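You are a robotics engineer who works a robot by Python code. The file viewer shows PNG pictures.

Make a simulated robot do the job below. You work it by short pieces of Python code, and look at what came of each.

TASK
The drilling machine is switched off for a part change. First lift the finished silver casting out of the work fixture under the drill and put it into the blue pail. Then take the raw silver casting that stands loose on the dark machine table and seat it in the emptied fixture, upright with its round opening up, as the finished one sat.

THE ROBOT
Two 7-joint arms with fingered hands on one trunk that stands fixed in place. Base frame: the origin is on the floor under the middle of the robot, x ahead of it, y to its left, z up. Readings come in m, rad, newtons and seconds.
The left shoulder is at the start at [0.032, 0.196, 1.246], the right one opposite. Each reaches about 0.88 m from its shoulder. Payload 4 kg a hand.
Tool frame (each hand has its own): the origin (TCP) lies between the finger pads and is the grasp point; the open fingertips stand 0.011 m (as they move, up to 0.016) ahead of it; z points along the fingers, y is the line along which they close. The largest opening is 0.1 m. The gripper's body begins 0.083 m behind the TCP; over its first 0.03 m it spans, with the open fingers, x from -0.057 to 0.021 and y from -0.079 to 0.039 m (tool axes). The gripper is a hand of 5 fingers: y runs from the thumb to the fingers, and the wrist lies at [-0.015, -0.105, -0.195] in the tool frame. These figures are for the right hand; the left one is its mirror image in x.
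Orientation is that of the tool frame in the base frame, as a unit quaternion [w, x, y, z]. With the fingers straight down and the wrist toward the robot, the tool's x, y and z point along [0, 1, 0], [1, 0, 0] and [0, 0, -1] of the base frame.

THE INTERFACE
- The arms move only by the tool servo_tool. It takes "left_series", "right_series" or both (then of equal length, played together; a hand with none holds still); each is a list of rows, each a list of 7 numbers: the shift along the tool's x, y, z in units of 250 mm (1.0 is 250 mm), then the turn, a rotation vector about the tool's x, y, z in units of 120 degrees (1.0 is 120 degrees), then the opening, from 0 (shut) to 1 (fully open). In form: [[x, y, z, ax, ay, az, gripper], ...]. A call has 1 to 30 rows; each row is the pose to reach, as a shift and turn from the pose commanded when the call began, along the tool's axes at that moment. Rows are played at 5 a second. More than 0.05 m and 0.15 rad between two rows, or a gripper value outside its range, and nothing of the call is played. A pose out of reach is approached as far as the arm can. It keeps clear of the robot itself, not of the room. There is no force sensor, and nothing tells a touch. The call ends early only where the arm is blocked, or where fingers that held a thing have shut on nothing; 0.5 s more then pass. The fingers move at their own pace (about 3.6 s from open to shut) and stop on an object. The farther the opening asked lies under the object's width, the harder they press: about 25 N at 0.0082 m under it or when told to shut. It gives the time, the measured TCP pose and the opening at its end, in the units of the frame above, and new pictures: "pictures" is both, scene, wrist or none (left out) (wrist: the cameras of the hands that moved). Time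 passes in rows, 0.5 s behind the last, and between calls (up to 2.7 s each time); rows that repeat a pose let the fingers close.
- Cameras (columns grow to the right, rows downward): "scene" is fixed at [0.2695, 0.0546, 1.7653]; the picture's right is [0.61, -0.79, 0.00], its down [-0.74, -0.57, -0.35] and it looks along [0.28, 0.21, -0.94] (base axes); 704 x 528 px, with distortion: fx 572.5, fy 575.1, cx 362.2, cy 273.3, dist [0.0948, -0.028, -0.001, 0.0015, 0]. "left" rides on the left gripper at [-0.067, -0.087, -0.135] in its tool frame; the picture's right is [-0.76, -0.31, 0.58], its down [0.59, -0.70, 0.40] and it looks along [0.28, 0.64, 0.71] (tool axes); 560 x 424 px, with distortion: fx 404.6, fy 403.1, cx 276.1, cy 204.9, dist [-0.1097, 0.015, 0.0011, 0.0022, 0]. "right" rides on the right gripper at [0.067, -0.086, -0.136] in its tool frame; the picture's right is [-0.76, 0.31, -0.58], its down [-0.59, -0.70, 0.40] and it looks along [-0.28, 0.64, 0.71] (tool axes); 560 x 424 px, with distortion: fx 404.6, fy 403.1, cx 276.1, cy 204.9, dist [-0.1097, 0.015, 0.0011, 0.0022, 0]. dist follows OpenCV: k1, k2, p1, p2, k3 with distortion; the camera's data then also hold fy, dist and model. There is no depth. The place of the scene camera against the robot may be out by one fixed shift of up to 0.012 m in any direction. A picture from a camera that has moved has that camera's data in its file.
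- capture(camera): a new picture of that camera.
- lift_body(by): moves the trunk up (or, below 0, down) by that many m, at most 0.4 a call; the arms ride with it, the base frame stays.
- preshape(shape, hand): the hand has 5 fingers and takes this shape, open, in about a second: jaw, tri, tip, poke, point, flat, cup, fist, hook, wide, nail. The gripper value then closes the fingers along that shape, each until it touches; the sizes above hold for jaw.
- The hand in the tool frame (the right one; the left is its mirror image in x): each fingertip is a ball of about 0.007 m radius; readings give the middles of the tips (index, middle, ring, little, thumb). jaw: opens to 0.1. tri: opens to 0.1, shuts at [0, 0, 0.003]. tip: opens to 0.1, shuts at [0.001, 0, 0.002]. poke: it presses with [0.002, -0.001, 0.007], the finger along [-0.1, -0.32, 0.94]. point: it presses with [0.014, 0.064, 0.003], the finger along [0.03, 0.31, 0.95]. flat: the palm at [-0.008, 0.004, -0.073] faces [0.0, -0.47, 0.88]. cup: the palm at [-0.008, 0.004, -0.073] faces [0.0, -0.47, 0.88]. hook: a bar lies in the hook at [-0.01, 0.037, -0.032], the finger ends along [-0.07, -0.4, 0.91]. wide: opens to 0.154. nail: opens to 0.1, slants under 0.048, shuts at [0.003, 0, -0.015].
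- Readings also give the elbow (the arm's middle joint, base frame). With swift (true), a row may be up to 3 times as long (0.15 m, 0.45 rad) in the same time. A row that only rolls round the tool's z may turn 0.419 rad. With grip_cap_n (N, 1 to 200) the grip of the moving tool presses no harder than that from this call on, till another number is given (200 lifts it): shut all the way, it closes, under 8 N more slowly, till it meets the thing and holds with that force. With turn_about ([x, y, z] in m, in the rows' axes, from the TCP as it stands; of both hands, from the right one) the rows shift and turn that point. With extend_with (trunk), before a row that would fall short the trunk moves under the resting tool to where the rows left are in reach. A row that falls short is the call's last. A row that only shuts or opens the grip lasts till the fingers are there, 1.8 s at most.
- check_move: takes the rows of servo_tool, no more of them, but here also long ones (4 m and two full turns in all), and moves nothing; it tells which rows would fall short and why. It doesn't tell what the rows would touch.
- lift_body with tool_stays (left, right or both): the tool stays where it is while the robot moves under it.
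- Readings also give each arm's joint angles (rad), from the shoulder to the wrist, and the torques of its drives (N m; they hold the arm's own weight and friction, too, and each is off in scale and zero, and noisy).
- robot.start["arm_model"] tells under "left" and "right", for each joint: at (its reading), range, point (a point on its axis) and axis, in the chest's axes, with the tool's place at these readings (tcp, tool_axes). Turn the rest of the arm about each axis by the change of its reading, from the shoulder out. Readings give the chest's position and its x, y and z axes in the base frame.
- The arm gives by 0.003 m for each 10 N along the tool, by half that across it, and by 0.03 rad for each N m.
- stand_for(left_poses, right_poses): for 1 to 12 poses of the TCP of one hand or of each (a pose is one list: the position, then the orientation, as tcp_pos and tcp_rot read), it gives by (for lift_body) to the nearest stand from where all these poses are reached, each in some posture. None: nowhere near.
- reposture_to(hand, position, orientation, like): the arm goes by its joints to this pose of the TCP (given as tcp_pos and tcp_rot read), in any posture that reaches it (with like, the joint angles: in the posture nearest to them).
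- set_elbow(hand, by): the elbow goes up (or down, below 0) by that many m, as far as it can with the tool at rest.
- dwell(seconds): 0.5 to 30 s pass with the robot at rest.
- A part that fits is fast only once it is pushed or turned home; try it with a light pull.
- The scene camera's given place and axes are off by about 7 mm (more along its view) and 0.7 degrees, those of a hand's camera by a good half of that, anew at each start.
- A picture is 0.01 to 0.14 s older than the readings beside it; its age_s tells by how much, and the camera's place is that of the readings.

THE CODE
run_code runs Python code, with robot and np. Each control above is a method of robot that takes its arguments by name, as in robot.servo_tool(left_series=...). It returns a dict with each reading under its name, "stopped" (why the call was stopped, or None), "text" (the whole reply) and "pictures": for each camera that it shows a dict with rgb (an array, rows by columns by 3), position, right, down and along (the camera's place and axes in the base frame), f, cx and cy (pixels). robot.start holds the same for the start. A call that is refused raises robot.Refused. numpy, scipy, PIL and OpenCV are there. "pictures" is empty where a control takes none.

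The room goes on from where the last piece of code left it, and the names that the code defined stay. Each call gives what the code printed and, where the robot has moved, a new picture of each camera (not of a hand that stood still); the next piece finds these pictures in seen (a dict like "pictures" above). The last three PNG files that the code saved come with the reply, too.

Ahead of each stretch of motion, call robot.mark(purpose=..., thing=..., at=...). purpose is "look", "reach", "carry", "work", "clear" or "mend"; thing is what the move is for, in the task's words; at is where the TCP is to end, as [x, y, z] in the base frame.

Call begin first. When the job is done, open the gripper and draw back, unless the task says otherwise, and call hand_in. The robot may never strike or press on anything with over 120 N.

Request:
begin()

```text
The code runs in /workdir/runs/start0.
t: 0.0
left_tcp_pos: [0.4172, 0.3121, 1.2791]
left_tcp_rot: [-0.001, 0.706, 0.708, 0.0]
left_width: 0.0998
left_shape: jaw
left_fingertips: [[-0.0055, 0.0551, 0.0001], [0.0113, 0.0563, 0.0043], [0.0275, 0.0579, 0.0], [0.0434, 0.0522, -0.0206], [0.0, -0.0584, 0.0032]]
left_joint angles: [1.349, 1.096, -0.414, 2.089, 1.381, -2.011, 0.726]
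left_joint torques: [12.21, 3.05, 5.63, -0.71, -0.55, 0.62, 0.0]
left_elbow: [0.2027, 0.4931, 1.2276]
right_tcp_pos: [0.6251, -0.0047, 1.2171]
right_tcp_rot: [0.001, 0.706, 0.708, 0.0]
right_width: 0.1
right_shape: jaw
right_fingertips: [[0.0059, 0.055, -0.0005], [-0.0113, 0.0579, 0.0034], [-0.0279, 0.0566, 0.0008], [-0.043, 0.0523, -0.0206], [0.0003, -0.0583, 0.0035]]
right_joint angles: [1.52, 0.199, -0.904, 1.401, 0.754, -1.812, 0.845]
right_joint torques: [20.87, -0.43, 6.61, 2.29, -0.64, 0.75, 0.07]
right_elbow: [0.373, -0.2423, 1.2339]
trunk travel left (down, up): [-0.443, 0.303]
chest position: [0.0123, -0.0002, 1.2455]
chest axes: [[0.9992, 0.0003, -0.0392], [-0.0003, 1.0, -0.0001], [0.0392, 0.0001, 0.9992]]
at 0 s; pictures: scene, right, left
```

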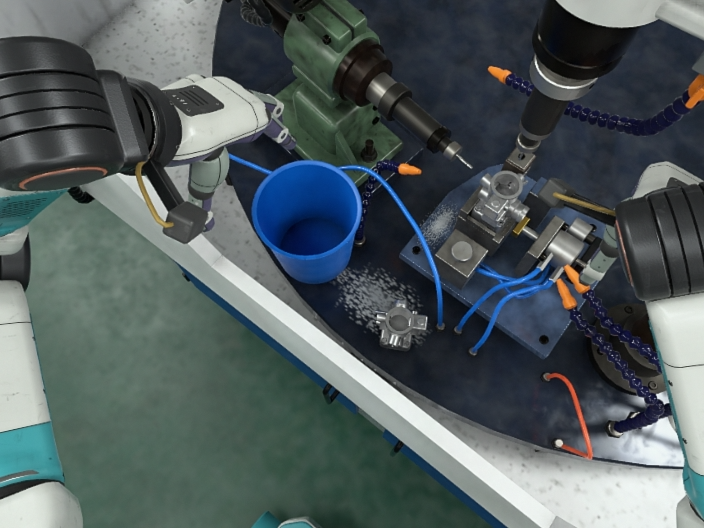

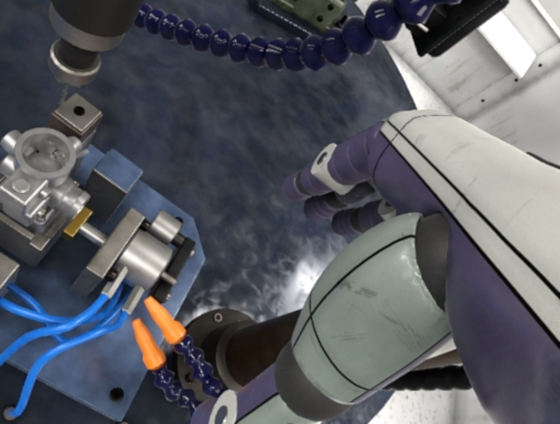

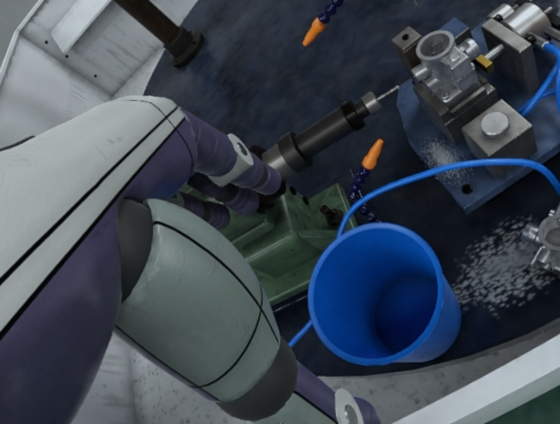

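```python
import numpy as np, cv2, json
from PIL import Image
S=robot.start
print(S.keys())
for k,v in S['pictures'].items():
    print(k,{a:(b if a!='rgb' else b.shape) for a,b in v.items()})
print(S['arm_model'])
def crop(pic,box,sc,name):
    im=Image.fromarray(pic['rgb'][box[1]:box[3],box[0]:box[2]])
    im=im.resize((int(im.width*sc),int(im.height*sc)),Image.BICUBIC); im.save(name)
P0=S['pictures']
crop(P0['scene'],(420,120,620,320),5,'a.png')
crop(P0['right'],(0,60,200,320),4.5,'b.png')
crop(P0['left'],(380,0,560,180),5.5,'c.png')
```

```text
dict_keys(['stopped', 'text', 't', 'left_tcp_pos', 'left_tcp_rot', 'left_width', 'left_shape', 'left_fingertips', 'left_joint angles', 'left_joint torques', 'left_elbow', 'right_tcp_pos', 'right_tcp_rot', 'right_width', 'right_shape', 'right_fingertips', 'right_joint angles', 'right_joint torques', 'right_elbow', 'trunk travel left (down, up)', 'chest position', 'chest axes', 'pictures', 'arm_model'])
scene {'position': array([0.2695, 0.0546, 1.7653]), 'right': array([ 0.6076, -0.7942,  0.    ]), 'down': array([-0.7432, -0.5686, -0.3527]), 'along': array([ 0.2801,  0.2143, -0.9357]), 'f': 572.5, 'cx': 362.2, 'cy': 273.3, 'fy': 575.1, 'dist': array([ 0.0948, -0.028 , -0.001 ,  0.0015,  0.    ]), 'model': 'radial', 'age_s': 0.052, 'rgb': (528, 704, 3)}
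right {'position': array([0.5392, 0.0636, 1.3521]), 'right': array([ 0.3076, -0.7563,  0.5773]), 'down': array([-0.7031, -0.5895, -0.3976]), 'along': array([ 0.6412, -0.2836, -0.7131]), 'f': 404.6, 'cx': 276.1, 'cy': 204.9, 'fy': 403.1, 'dist': array([-0.1097,  0.015 ,  0.0011,  0.0022,  0.    ]), 'model': 'radial', 'age_s': 0.051, 'rgb': (424, 560, 3)}
left {'position': array([0.3311, 0.2436, 1.4152]), 'right': array([-0.3059, -0.7582, -0.576 ]), 'down': array([-0.7047,  0.587 , -0.3984]), 'along': array([ 0.6402,  0.284 , -0.7138]), 'f': 404.6, 'cx': 276.1, 'cy': 204.9, 'fy': 403.1, 'dist': array([-0.1097,  0.015 ,  0.0011,  0.0022,  0.    ]), 'model': 'radial', 'age_s': 0.047, 'rgb': (424, 560, 3)}
{'left': {'at': [1.34914, 1.09694, -0.41277, 2.09003, 1.38073, -2.0101, 0.72623], 'range': [[-1.15192, 2.96706], [-0.40143, 2.56563], [-2.56563, 2.56563], [0.03491, 2.51327], [-2.86234, 2.86234], [-2.00713, 2.00713], [-3.00197, 3.00197]], 'point': [[0.0195, 0.1251, 0.0003], [0.0195, 0.196, 0.0003], [0.0653, 0.2876, -0.01], [0.189, 0.4958, -0.0092], [0.235, 0.4557, 0.0773], [0.2901, 0.3263, 0.2404], [0.3249, 0.3263, 0.1978]], 'axis': [[0.0, -1.0, -0.0001], [0.2194, -0.0001, 0.9756], [-0.4453, -0.8898, 0.1], [0.7072, -0.418, -0.5702], [-0.2559, 0.6006, -0.7575], [-0.5136, -0.7483, -0.4197], [-0.6324, -0.0004, 0.7746]], 'slides': [False, False, False, False, False, False, False], 'tcp': [0.4028, 0.3114, 0.0497], 'tool_axes': [[-0.0011, 1.0, -0.0003], [0.9992, 0.0011, 0.0389], [0.0389, -0.0002, -0.9992]]}, 'right': {'at': [1.52053, 0.19809, -0.90391, 1.4015, 0.75468, -1.81218, 0.84439], 'range': [[-1.15192, 2.96706], [-0.40143, 2.56563], [-2.56563, 2.56563], [0.03491, 2.51327], [-2.86234, 2.86234], [-2.00713, 2.00713], [-3.00197, 3.00197]], 'point': [[0.0195, -0.1254, 0.0003],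 [0.0195, -0.1963, 0.0003], [0.1203, -0.2166, -0.0048], [0.3612, -0.2405, 0.0021], [0.4248, -0.1767, 0.0576], [0.4997, -0.0203, 0.1854], [0.5345, -0.0202, 0.1428]], 'axis': [[0.0, -1.0, -0.0001], [-0.0498, 0.0001, -0.9988], [0.9792, -0.1968, -0.0489], [-0.0824, -0.6065, 0.7908], [0.3477, 0.7261, 0.5932], [0.5798, -0.6637, 0.4726], [0.6323, 0.0008, -0.7747]], 'slides': [False, False, False, False, False, False, False], 'tcp': [0.6124, -0.0051, -0.0054], 'tool_axes': [[-0.0011, 1.0, 0.0002], [0.9992, 0.0011, 0.0388], [0.0388, 0.0002, -0.9992]]}}
at 0 s; pictures: a.png, b.png, c.png
```

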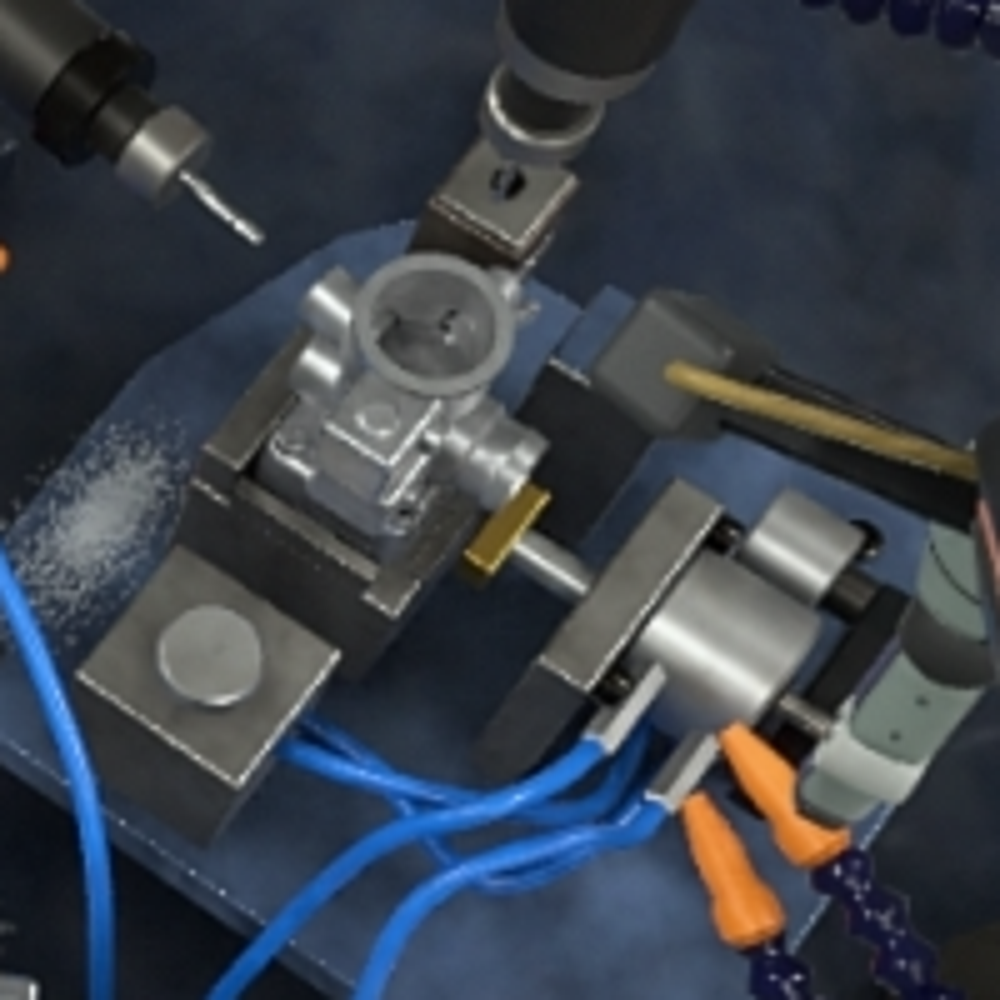

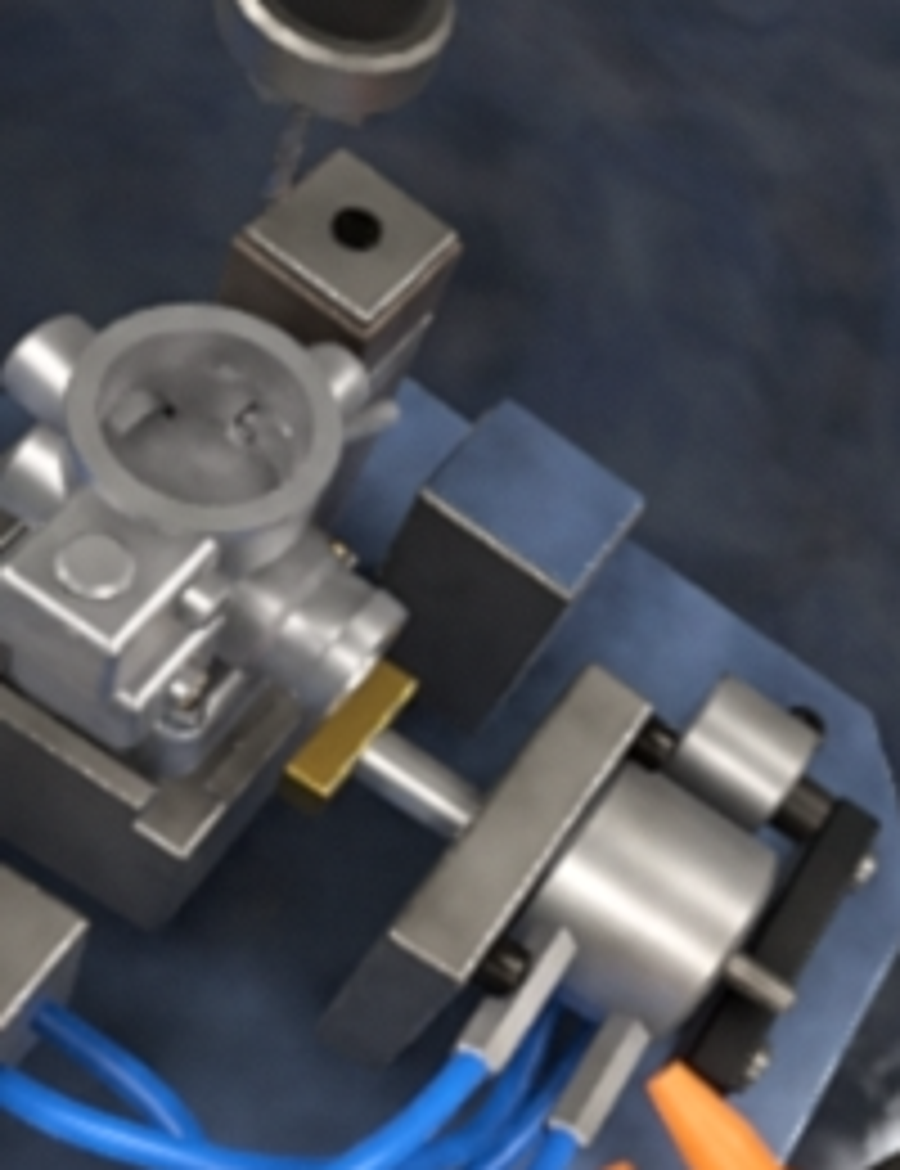

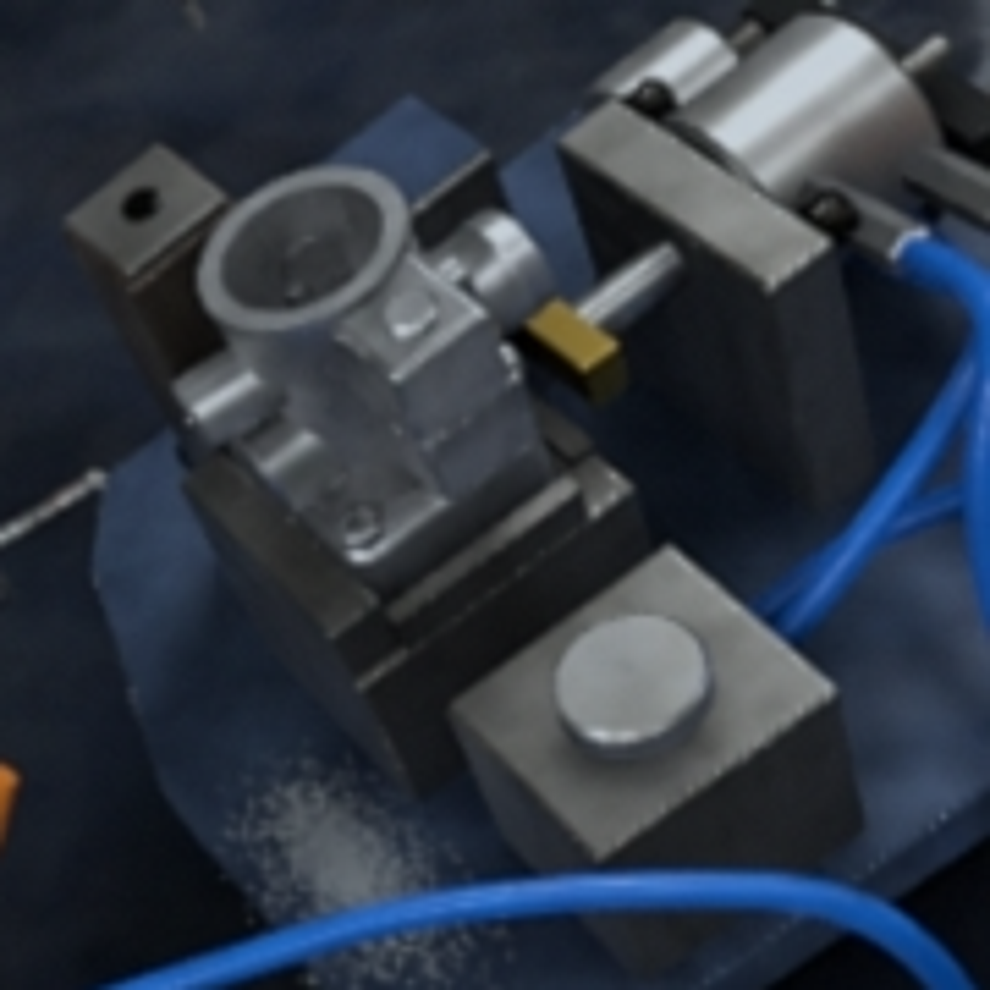

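```python
crop(P0['scene'],(360,285,445,370),11,'a.png')
crop(P0['scene'],(0,0,704,528),2,'b.png')
crop(P0['left'],(280,0,560,424),3,'c.png')
def K(p): return np.array([[p['f'],0,p['cx']],[0,p['fy'],p['cy']],[0,0,1]])
def Rc(p): return np.array([p['right'],p['down'],p['along']])
def ray(p,uv):
    n=cv2.undistortPoints(np.array([[uv]],float),K(p),np.array(p['dist']))[0,0]
    d=Rc(p).T@np.array([n[0],n[1],1]); return np.array(p['position']),d/np.linalg.norm(d)
def proj(p,X):
    X=np.atleast_2d(np.array(X,float)); c=(X-p['position'])@Rc(p).T
    return cv2.projectPoints(c,np.zeros(3),np.zeros(3),K(p),np.array(p['dist']))[0][:,0]
def tri(*obs):
    A=np.zeros((3,3));b=np.zeros(3);rs=[]
    for p,uv in obs:
        o,d=ray(p,uv);M=np.eye(3)-np.outer(d,d);A+=M;b+=M@o;rs.append((o,M))
    X=np.linalg.solve(A,b)
    return X.round(4),[round(float(np.linalg.norm(M@(X-o))),4) for o,M in rs]
def onz(p,uv,z):
    o,d=ray(p,uv);return (o+d*(z-o[2])/d[2]).round(4)
def sc(x,y): return (P0['scene'],(420+x/5-.5,120+y/5-.5))
def rr(x,y): return (P0['right'],(0+x/4.5-.5,60+y/4.5-.5))
def ll(x,y): return (P0['left'],(380+x/5.5-.5,0+y/5.5-.5))
pts={'ring':(sc(435,324),rr(204,418),ll(305,249)),
'hole':(sc(507,182),rr(356,229),ll(140,205)),
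'boss':(sc(377,417),rr(95,565),ll(411,312)),
'knob':(sc(209,653),ll(632,680)),
'blk1':(sc(339,655),rr(85,921),ll(668,545)),
'blk1b':(sc(339,655),rr(85,921),ll(836,690)),
'plate_c':(sc(586,690),rr(460,977),ll(833,243)),
'plate_d':(sc(541,661),rr(393,934),ll(772,290)),
'plate_a':(sc(679,479),rr(594,665),ll(560,146)),
'nestc':(sc(393,615),rr(183,856),ll(632,487)),
'bluebl':(sc(553,360),rr(422,493))}
for k,v in pts.items(): print(k,tri(*v))
```

```text
ring (array([0.6911, 0.1314, 1.0742]), [0.0065, 0.0014, 0.0079])
hole (array([0.7501, 0.1413, 1.0594]), [0.0065, 0.0008, 0.0072])
boss (array([0.66  , 0.128 , 1.0728]), [0.0063, 0.0019, 0.0079])
knob (array([0.6027, 0.1335, 1.0088]), [0.0072, 0.0072])
blk1 (array([0.6369, 0.1043, 0.9906]), [0.0052, 0.0035, 0.0082])
blk1b (array([0.632 , 0.1016, 0.9636]), [0.0209, 0.0166, 0.0375])
plate_c (array([0.6568, 0.0435, 1.0157]), [0.0048, 0.0044, 0.0091])
plate_d (array([0.6576, 0.0579, 1.0141]), [0.0049, 0.004, 0.0088])
plate_a (array([0.728 , 0.0572, 1.0146]), [0.0053, 0.0032, 0.0084])
nestc (array([0.6577, 0.0987, 0.9878]), [0.0058, 0.0034, 0.0087])
bluebl (array([0.7378, 0.1072, 1.0221]), [0.002, 0.002])
at 0 s; pictures: a.png, b.png, c.png
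```

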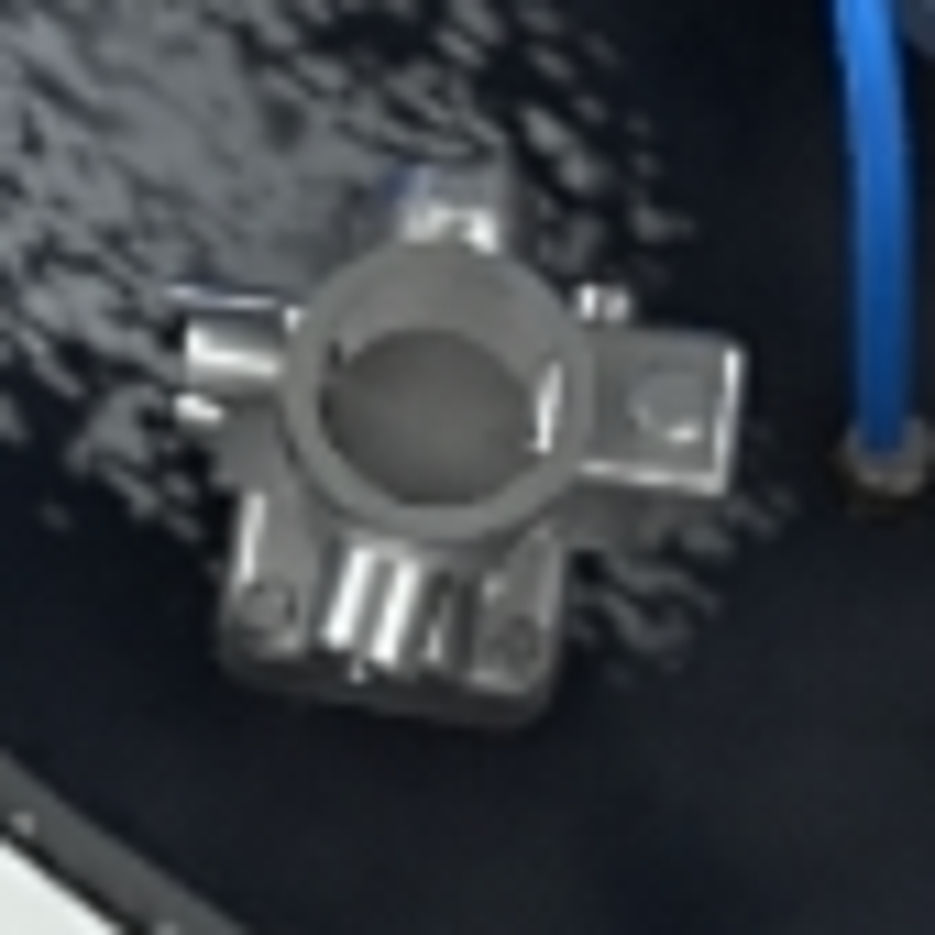

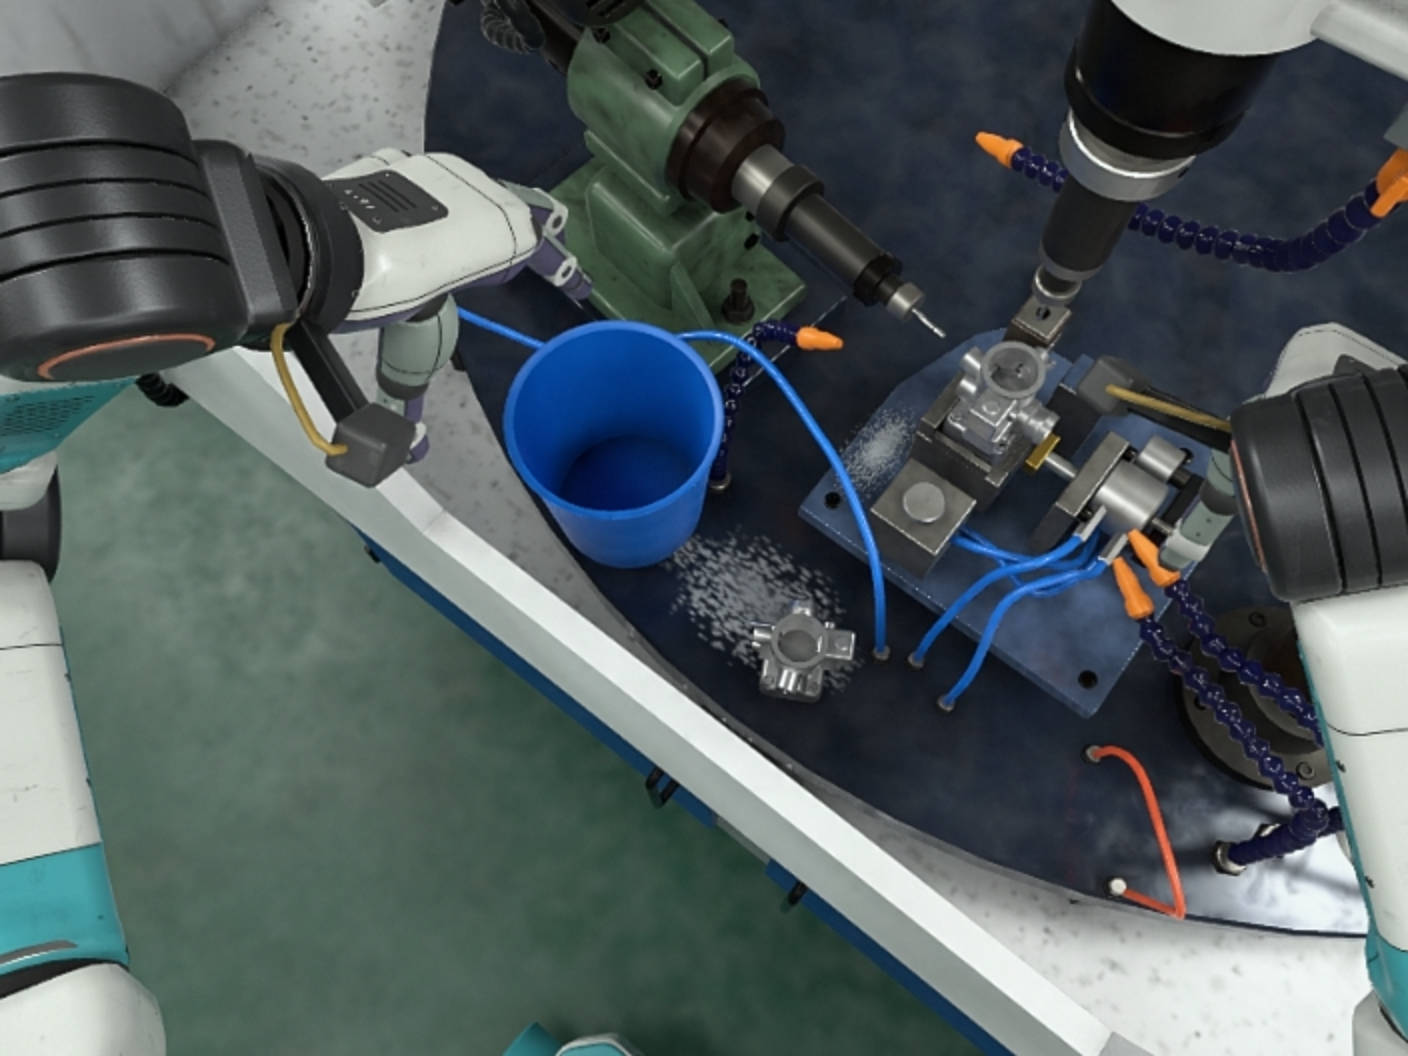

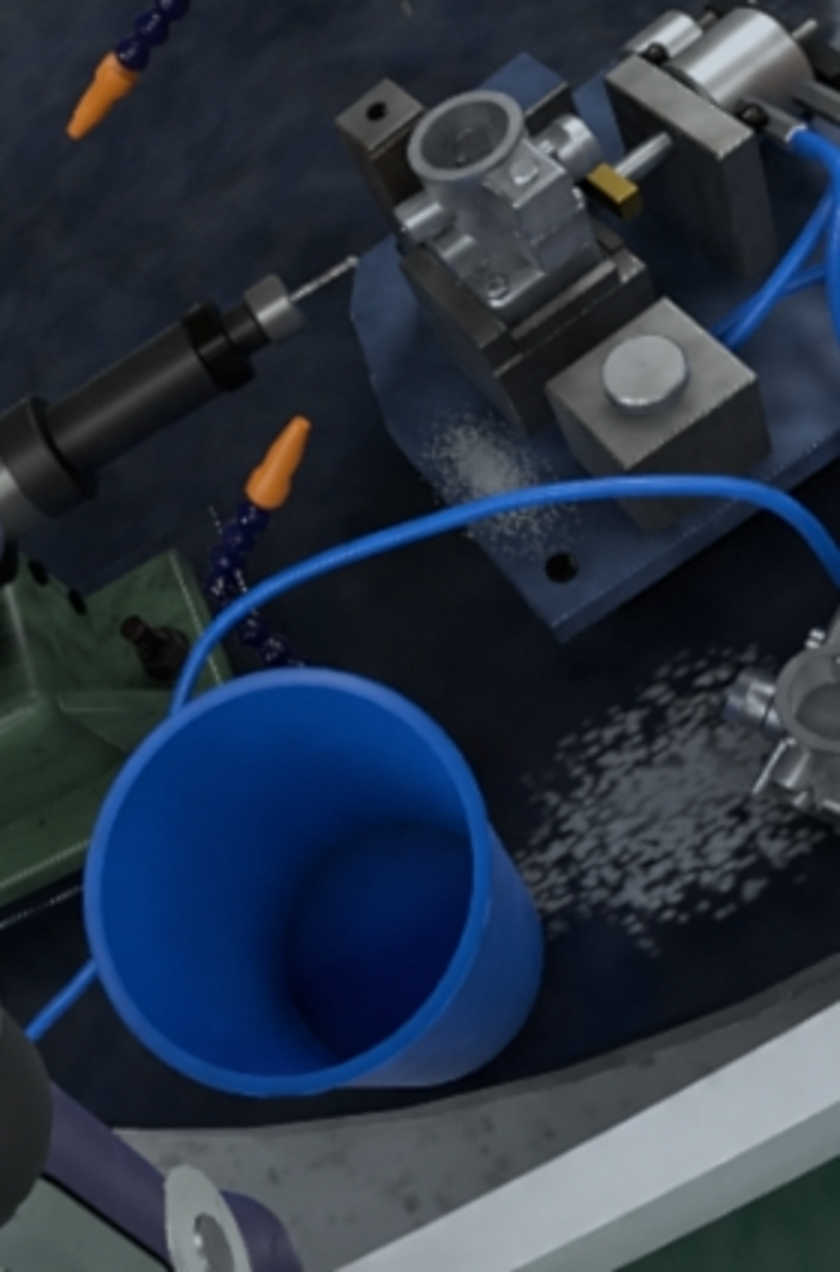

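```python
def gcrop(pic,box,s,name,step=10,gamma=0.75,marks=None,lines=None):
    a=pic['rgb'][box[1]:box[3],box[0]:box[2]]
    a=(255*(a/255.)**gamma).astype(np.uint8)
    a=cv2.resize(a,None,fx=s,fy=s,interpolation=cv2.INTER_CUBIC)
    if step:
        for x in range((box[0]//step+1)*step,box[2],step):
            X=int((x-box[0]+.5)*s); cv2.line(a,(X,0),(X,8),(255,255,0),1); cv2.putText(a,str(x),(X-12,20),0,.38,(255,255,0),1)
            for y in range((box[1]//step+1)*step,box[3],step):
                cv2.circle(a,(X,int((y-box[1]+.5)*s)),1,(255,255,0),-1)
        for y in range((box[1]//step+1)*step,box[3],step):
            Y=int((y-box[1]+.5)*s); cv2.line(a,(0,Y),(8,Y),(255,255,0),1); cv2.putText(a,str(y),(10,Y+4),0,.38,(255,255,0),1)
    f=lambda u:(int(round((u[0]-box[0]+.5)*s)),int(round((u[1]-box[1]+.5)*s)))
    if marks is not None:
        for u in marks: cv2.circle(a,f(u),3,(255,0,0),-1)
    if lines is not None:
        for L in lines:
            for u,v in zip(L[:-1],L[1:]): cv2.line(a,f(u),f(v),(255,0,0),1,cv2.LINE_AA)
    Image.fromarray(a).save(name)
gcrop(P0['scene'],(470,0,704,220),5,'a.png')
gcrop(P0['right'],(0,0,180,180),6,'b.png')
gcrop(P0['scene'],(380,190,640,400),5,'c.png')
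```

```text
at 0 s; pictures: a.png, b.png, c.png
```

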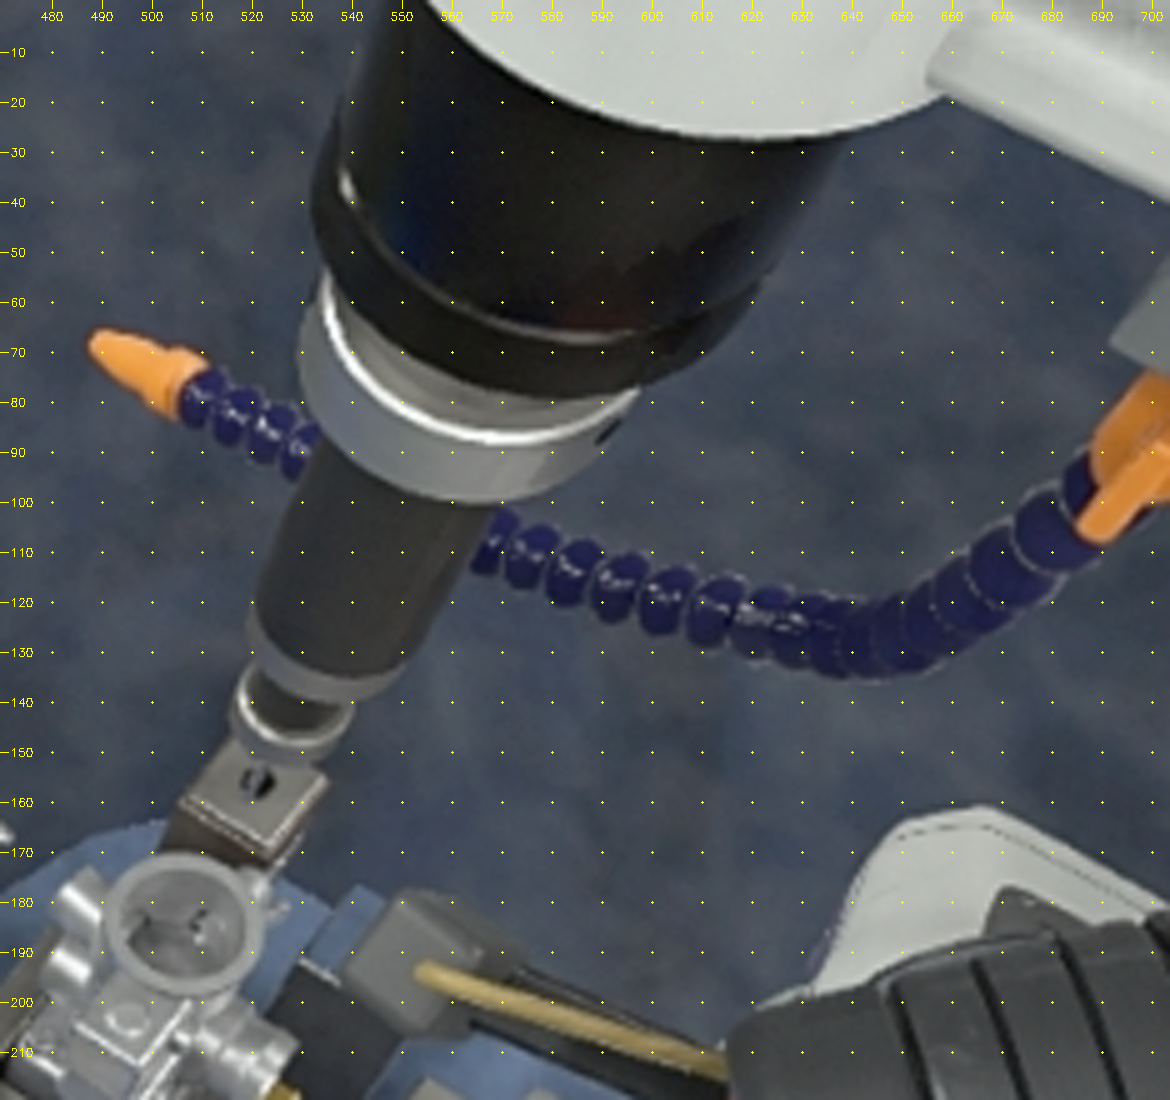

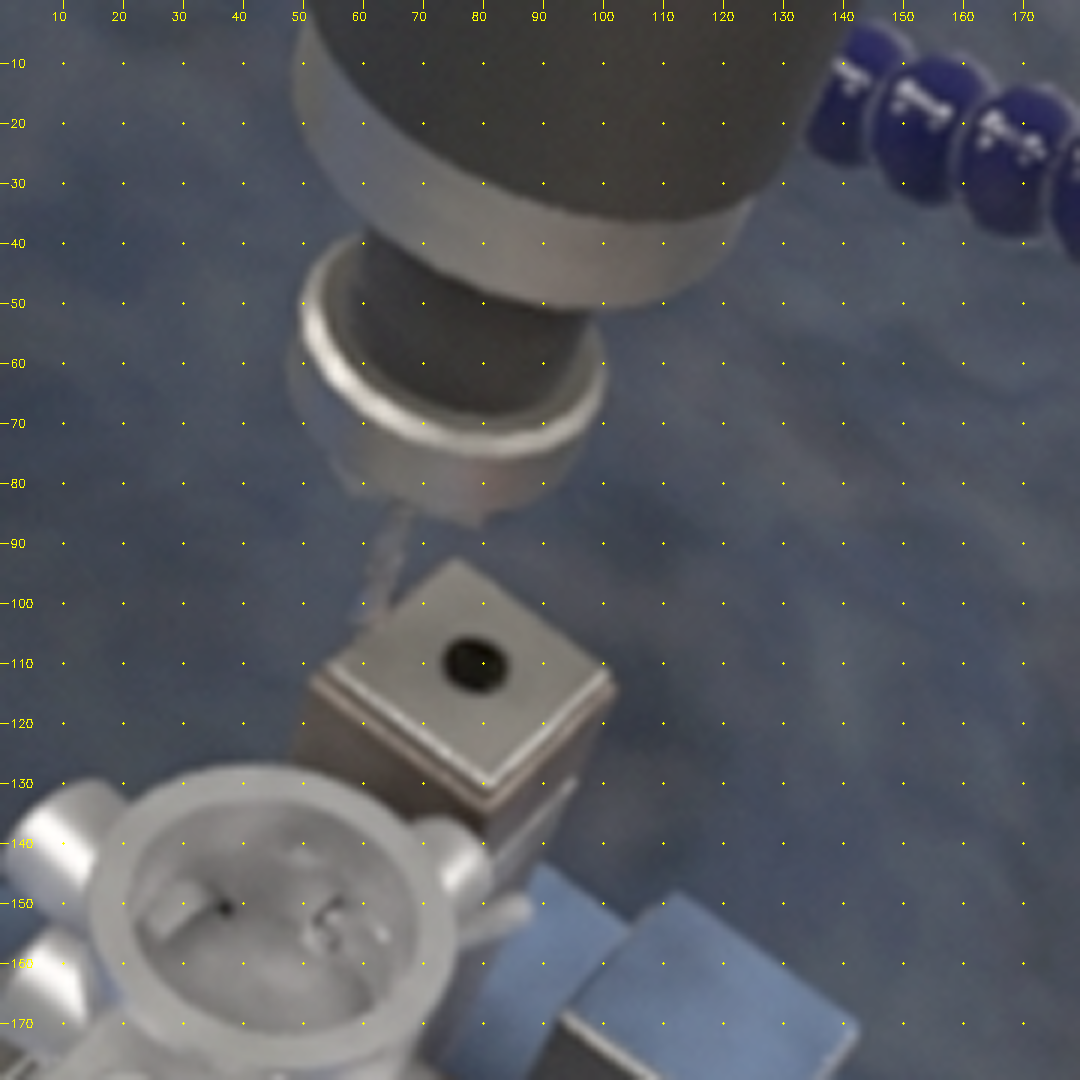

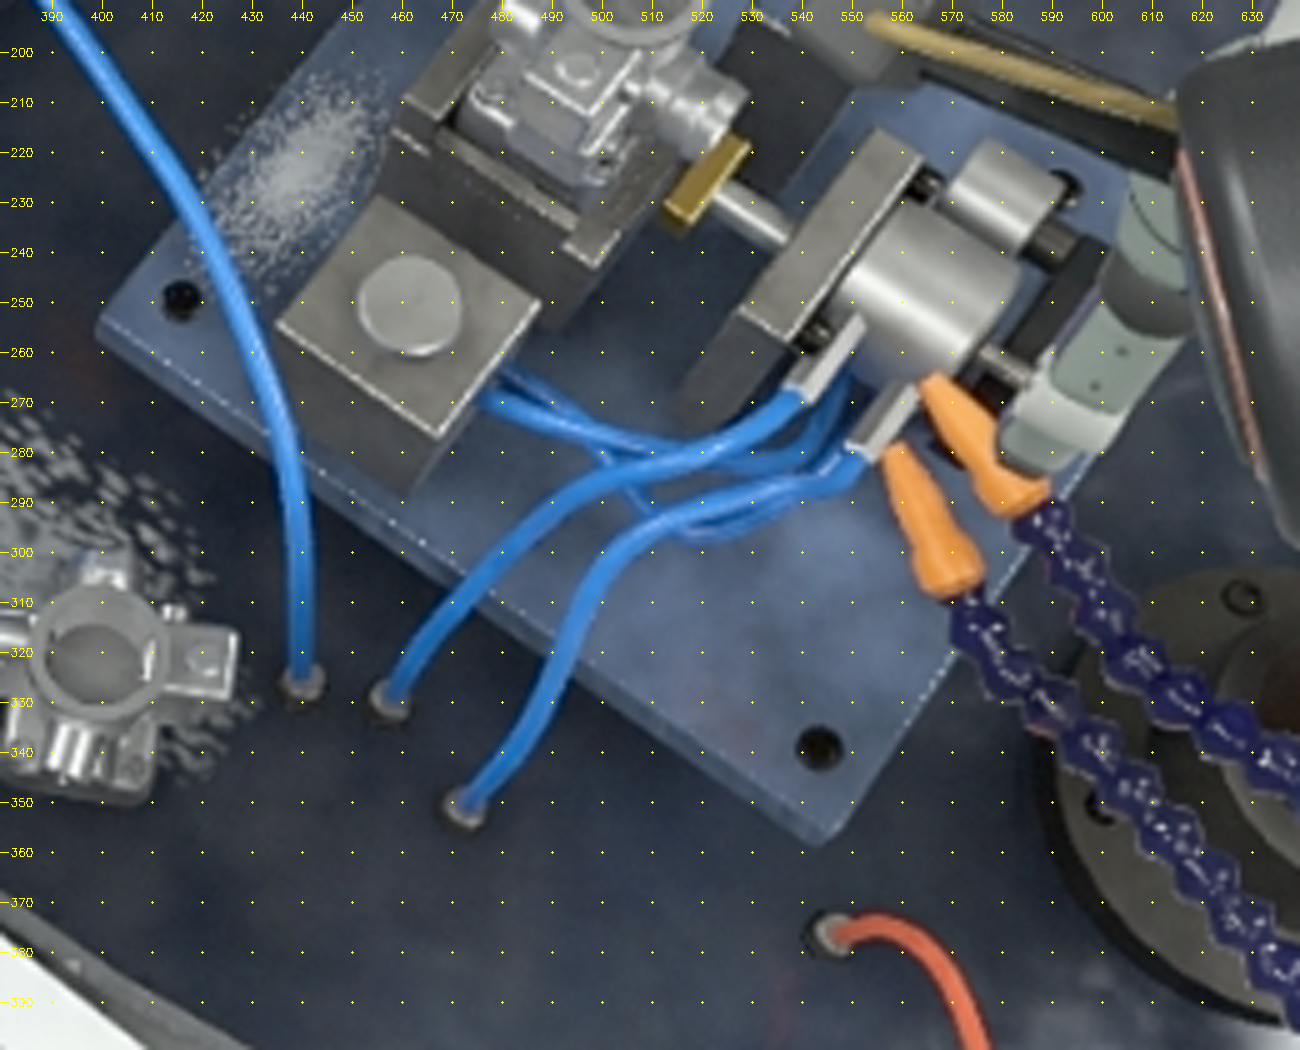

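```python
gcrop(P0['right'],(0,170,260,424),4.5,'a.png')
gcrop(P0['left'],(290,0,560,220),4.5,'b.png')
gcrop(P0['scene'],(220,110,490,300),4.5,'c.png')
```

```text
at 0 s; pictures: a.png, b.png, c.png
```

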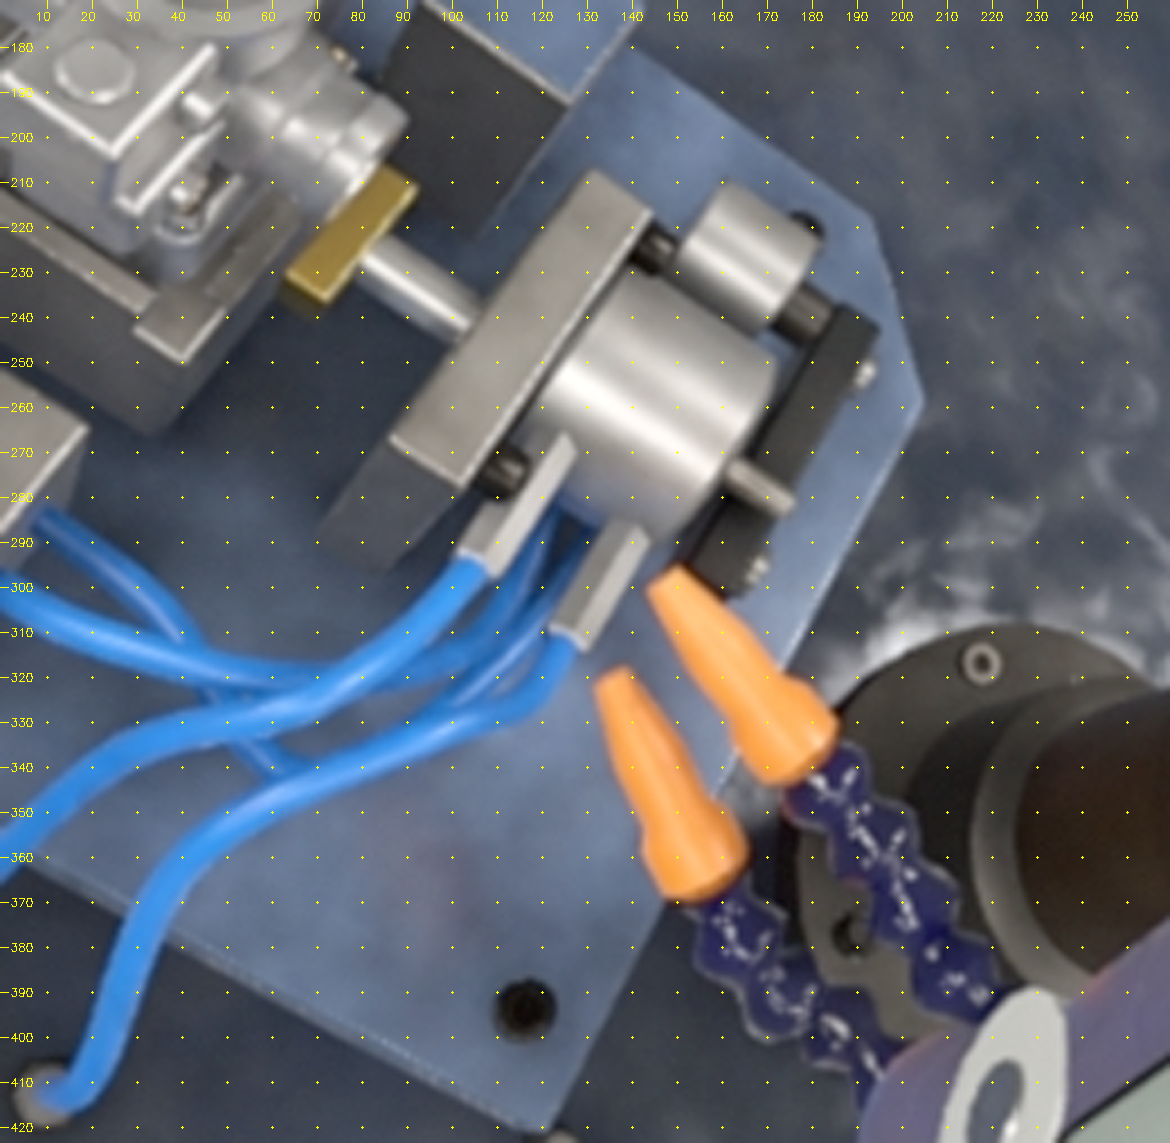

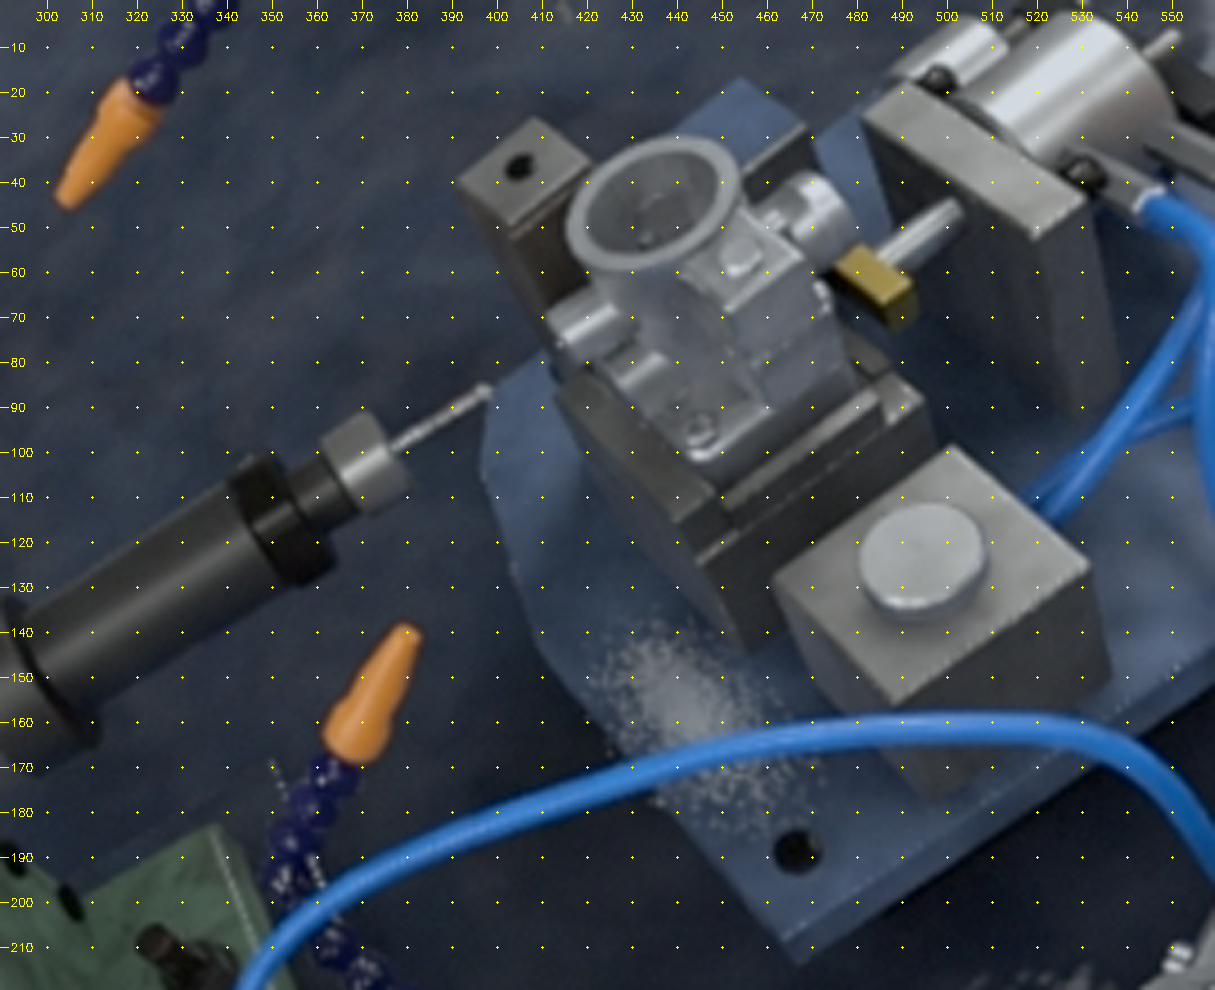

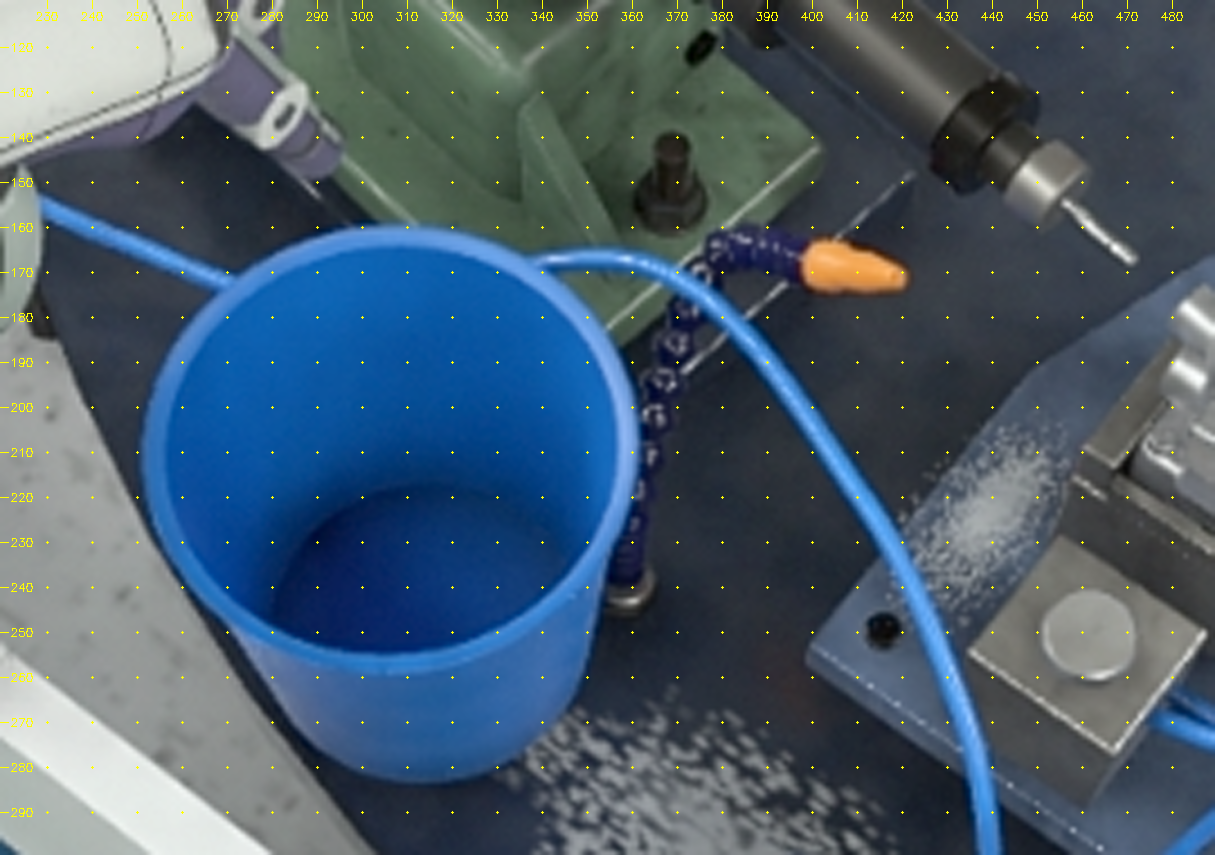

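```python
from scipy.spatial.transform import Rotation as Rot
from scipy.optimize import least_squares
PICS={'s0':('scene',P0['scene']),'r0':('right',P0['right']),'l0':('left',P0['left'])}
OBS={
'ring':{'s0':(506.5,184.3),'r0':(44.9,152.3),'l0':(435,44.8)},
'hole':{'s0':(521,156),'r0':(78.7,110.3),'l0':(405,36.7)},
'boss':{'s0':(494.9,202.9),'r0':(20.6,185),'l0':(454.2,56.2)},
'knob':{'s0':(461.4,250.4),'l0':(494.5,123.2)},
'blk1':{'s0':(487.5,250.4),'r0':(18.8,264.5),'l0':(501.3,98.5)},
'blk2':{'s0':(467,277),'l0':(531.8,125)},
'blk3':{'s0':(434.8,254.5),'l0':(488.3,155.8)},
'blk4':{'s0':(455.3,228.6),'l0':(461.5,128)},
'pl_c':{'s0':(536.8,257.6),'r0':(101.7,277.3),'l0':(531,43.7)},
'pl_d':{'s0':(527.6,251.6),'r0':(86.3,266.8),'l0':(519.6,52.4)},
'pl_a':{'s0':(555.2,215),'r0':(131.4,207),'l0':(481.3,26)},
'pl_b':{'s0':(564.3,221.3),'r0':(144.7,216.8),'l0':(493,17.8)},
'nestc':{'s0':(498,243),'r0':(40.2,250),'l0':(494.7,88)},
'h1':{'s0':(415.8,249.4),'l0':(466.5,188.8)},
'h2':{'s0':(543.3,339.3),'r0':(116.2,393.8)},
'noz1':{'s0':(558.3,279.2),'r0':(135.5,320)},
'noz2':{'s0':(565.8,265.8),'r0':(147,298)},
'noz3':{'s0':(488.3,68),'l0':(303.8,44.8)},
'noz4':{'s0':(420.7,171),'l0':(380,139.5)},
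'sidebit':{'s0':(471.7,167.8),'l0':(398.5,86)},
'gr':{'s0':(472.5,351),'r0':(11,412.8)},
'colbolt':{'s0':(628,309),'r0':(217.7,316.7)},
'green':{'s0':(402,142),'l0':(337,182.8)},
'brass':{'s0':(516.3,234),'r0':(72,236.6),'l0':(492.5,62)},
'post':{'s0':(523,168),'r0':(81,131)},
}
def corr(p,c):
    q=dict(p);R=Rc(p);U,_,Vt=np.linalg.svd(R);R=U@Vt
    q['position']=np.array(p['position'])+R.T@c[:3]
    R2=Rot.from_rotvec(c[3:]).as_matrix()@R
    q['right'],q['down'],q['along']=R2;return q
CAMS=['scene','right','left']
SIG=np.r_[[.007,.007,.009],[.008]*3,[.0025]*3,[.0045]*3,[.0025]*3,[.0045]*3]
FIX=[]
def BA(extra=None,verbose=True):
    names=list(OBS)
    X0=np.array([tri(*[(PICS[k][1],uv) for k,uv in OBS[n].items()])[0] for n in names])
    def res(v):
        C={c:v[6*i:6*i+6] for i,c in enumerate(CAMS)};X=v[18:].reshape(-1,3)
        Q={k:corr(p,C[c]) for k,(c,p) in PICS.items()}
        r=[v[:18]/SIG]
        for n,x in zip(names,X):
            for k,uv in OBS[n].items(): r.append((proj(Q[k],x)[0]-uv)/0.5)
        for k,x,uv,s in FIX: r.append((proj(Q[k],x)[0]-uv)/s)
        D=dict(zip(names,X))
        r.append(np.array([D['h1'][2]-D['h2'][2],D['blk1'][2]-D['blk3'][2],D['pl_a'][2]-D['pl_c'][2]])/.001)
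        if extra: r.append(extra(D))
        return np.concatenate(r)
    o=least_squares(res,np.r_[np.zeros(18),X0.ravel()],x_scale=.01,loss='soft_l1')
    v=o.x;C={c:v[6*i:6*i+6] for i,c in enumerate(CAMS)};D=dict(zip(names,v[18:].reshape(-1,3)))
    Q={k:corr(p,C[c]) for k,(c,p) in PICS.items()}
    if verbose:
        for c in C: print(c,C[c].round(4))
        for n in names: print(n,D[n].round(4),{k:round(float(np.linalg.norm(proj(Q[k],D[n])[0]-uv)),1) for k,uv in OBS[n].items()})
    return C,D,Q
C,D,Q=BA()
print('bit tip',tri((Q['s0'],(519.5,159)),(Q['r0'],(61,104))))
print('chuck top',tri((Q['s0'],(528.5,139.5)),(Q['r0'],(75,56))))
def R_of(q): return Rot.from_quat([q[1],q[2],q[3],q[0]]).as_matrix()
for h,k in (('left','l0'),('right','r0')):
    T=np.array(S[h+'_fingertips'])@R_of(S[h+'_tcp_rot']).T+S[h+'_tcp_pos']
    print(h,proj(Q['s0'],T).round(1).tolist(),proj(Q[k],T).round(1).tolist(),proj(P0[h],T).round(1).tolist())
gcrop(P0['left'],(290,190,560,424),4.5,'a.png')
gcrop(P0['left'],(500,190,560,290),10,'b.png')
```

```text
scene [-0.0041  0.0058  0.0028  0.003  -0.0079  0.0079]
right [ 0.0036  0.0018 -0.0012  0.0054  0.0026 -0.0037]
left [-0.0019  0.0004  0.0074  0.0021  0.0062  0.0036]
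ring [0.6981 0.1323 1.0621] {'s0': 0.4, 'r0': 0.2, 'l0': 0.4}
hole [0.7592 0.1422 1.0464] {'s0': 0.2, 'r0': 0.1, 'l0': 0.2}
boss [0.6662 0.1285 1.0608] {'s0': 0.4, 'r0': 0.1, 'l0': 0.1}
knob [0.6141 0.1328 0.9864] {'s0': 0.2, 'l0': 0.1}
blk1 [0.6423 0.1036 0.9773] {'s0': 0.2, 'r0': 0.1, 'l0': 0.3}
blk2 [0.5894 0.104  0.9767] {'s0': 0.1, 'l0': 0.1}
blk3 [0.5891 0.1612 0.9772] {'s0': 0.1, 'l0': 0.1}
blk4 [0.6417 0.1608 0.978 ] {'s0': 0.0, 'l0': 0.0}
pl_c [0.6641 0.041  1.0001] {'s0': 0.2, 'r0': 0.2, 'l0': 0.2}
pl_d [0.6646 0.0566 0.9997] {'s0': 0.4, 'r0': 0.2, 'l0': 0.1}
pl_a [0.7377 0.0557 0.9996] {'s0': 0.2, 'r0': 0.1, 'l0': 0.4}
pl_b [0.7366 0.0398 1.0002] {'s0': 0.2, 'r0': 0.3, 'l0': 1.0}
nestc [0.6639 0.0978 0.9734] {'s0': 0.3, 'r0': 0.1, 'l0': 0.1}
h1 [0.6012 0.1975 0.9204] {'s0': 0.1, 'l0': 0.1}
h2 [ 0.6    -0.0369  0.9204] {'s0': 0.0, 'r0': 0.0}
noz1 [0.6374 0.0028 1.0337] {'s0': 0.0, 'r0': 0.0}
noz2 [0.6524 0.006  1.0474] {'s0': 0.2, 'r0': 0.1}
noz3 [0.811  0.2477 1.1017] {'s0': 0.1, 'l0': 0.1}
noz4 [0.6623 0.2462 1.0285] {'s0': 0.2, 'l0': 0.2}
sidebit [0.7073 0.1891 1.0356] {'s0': 0.1, 'l0': 0.1}
gr [0.5459 0.0336 0.8376] {'s0': 0.1, 'r0': 0.1}
colbolt [ 0.7528 -0.1241  0.8566] {'s0': 0.3, 'r0': 0.2}
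green [0.7701 0.3454 0.8796] {'s0': 0.0, 'l0': 0.0}
brass [0.6825 0.0823 0.9937] {'s0': 1.4, 'r0': 0.3, 'l0': 0.1}
post [0.7501 0.1304 1.0366] {'s0': 0.5, 'r0': 0.3}
bit tip (array([0.6999, 0.132 , 1.1238]), [0.0005, 0.0005])
chuck top (array([0.6971, 0.1321, 1.1713]), [0.0004, 0.0004])
left [[284.0, 138.7], [272.2, 131.1], [260.0, 118.6], [239.9, 100.5], [200.4, 220.4]] [[256.9, 186.7], [236.8, 208.2], [208.1, 220.9], [158.4, 232.2], [343.8, 432.1]] [[251.4, 188.9], [232.2, 209.8], [204.5, 222.1], [156.5, 233.2], [333.4, 422.3]]
right [[640.1, 189.9], [654.8, 198.5], [670.3, 206.9], [693.7, 208.3], [587.5, 274.7]] [[295.2, 181.6], [316.4, 200.5], [341.6, 218.3], [390.1, 225.9], [211.0, 413.4]] [[301.5, 187.3], [322.5, 206.2], [347.6, 224.2], [396.7, 232.1], [219.0, 422.5]]
at 0 s; pictures: a.png, b.png
```

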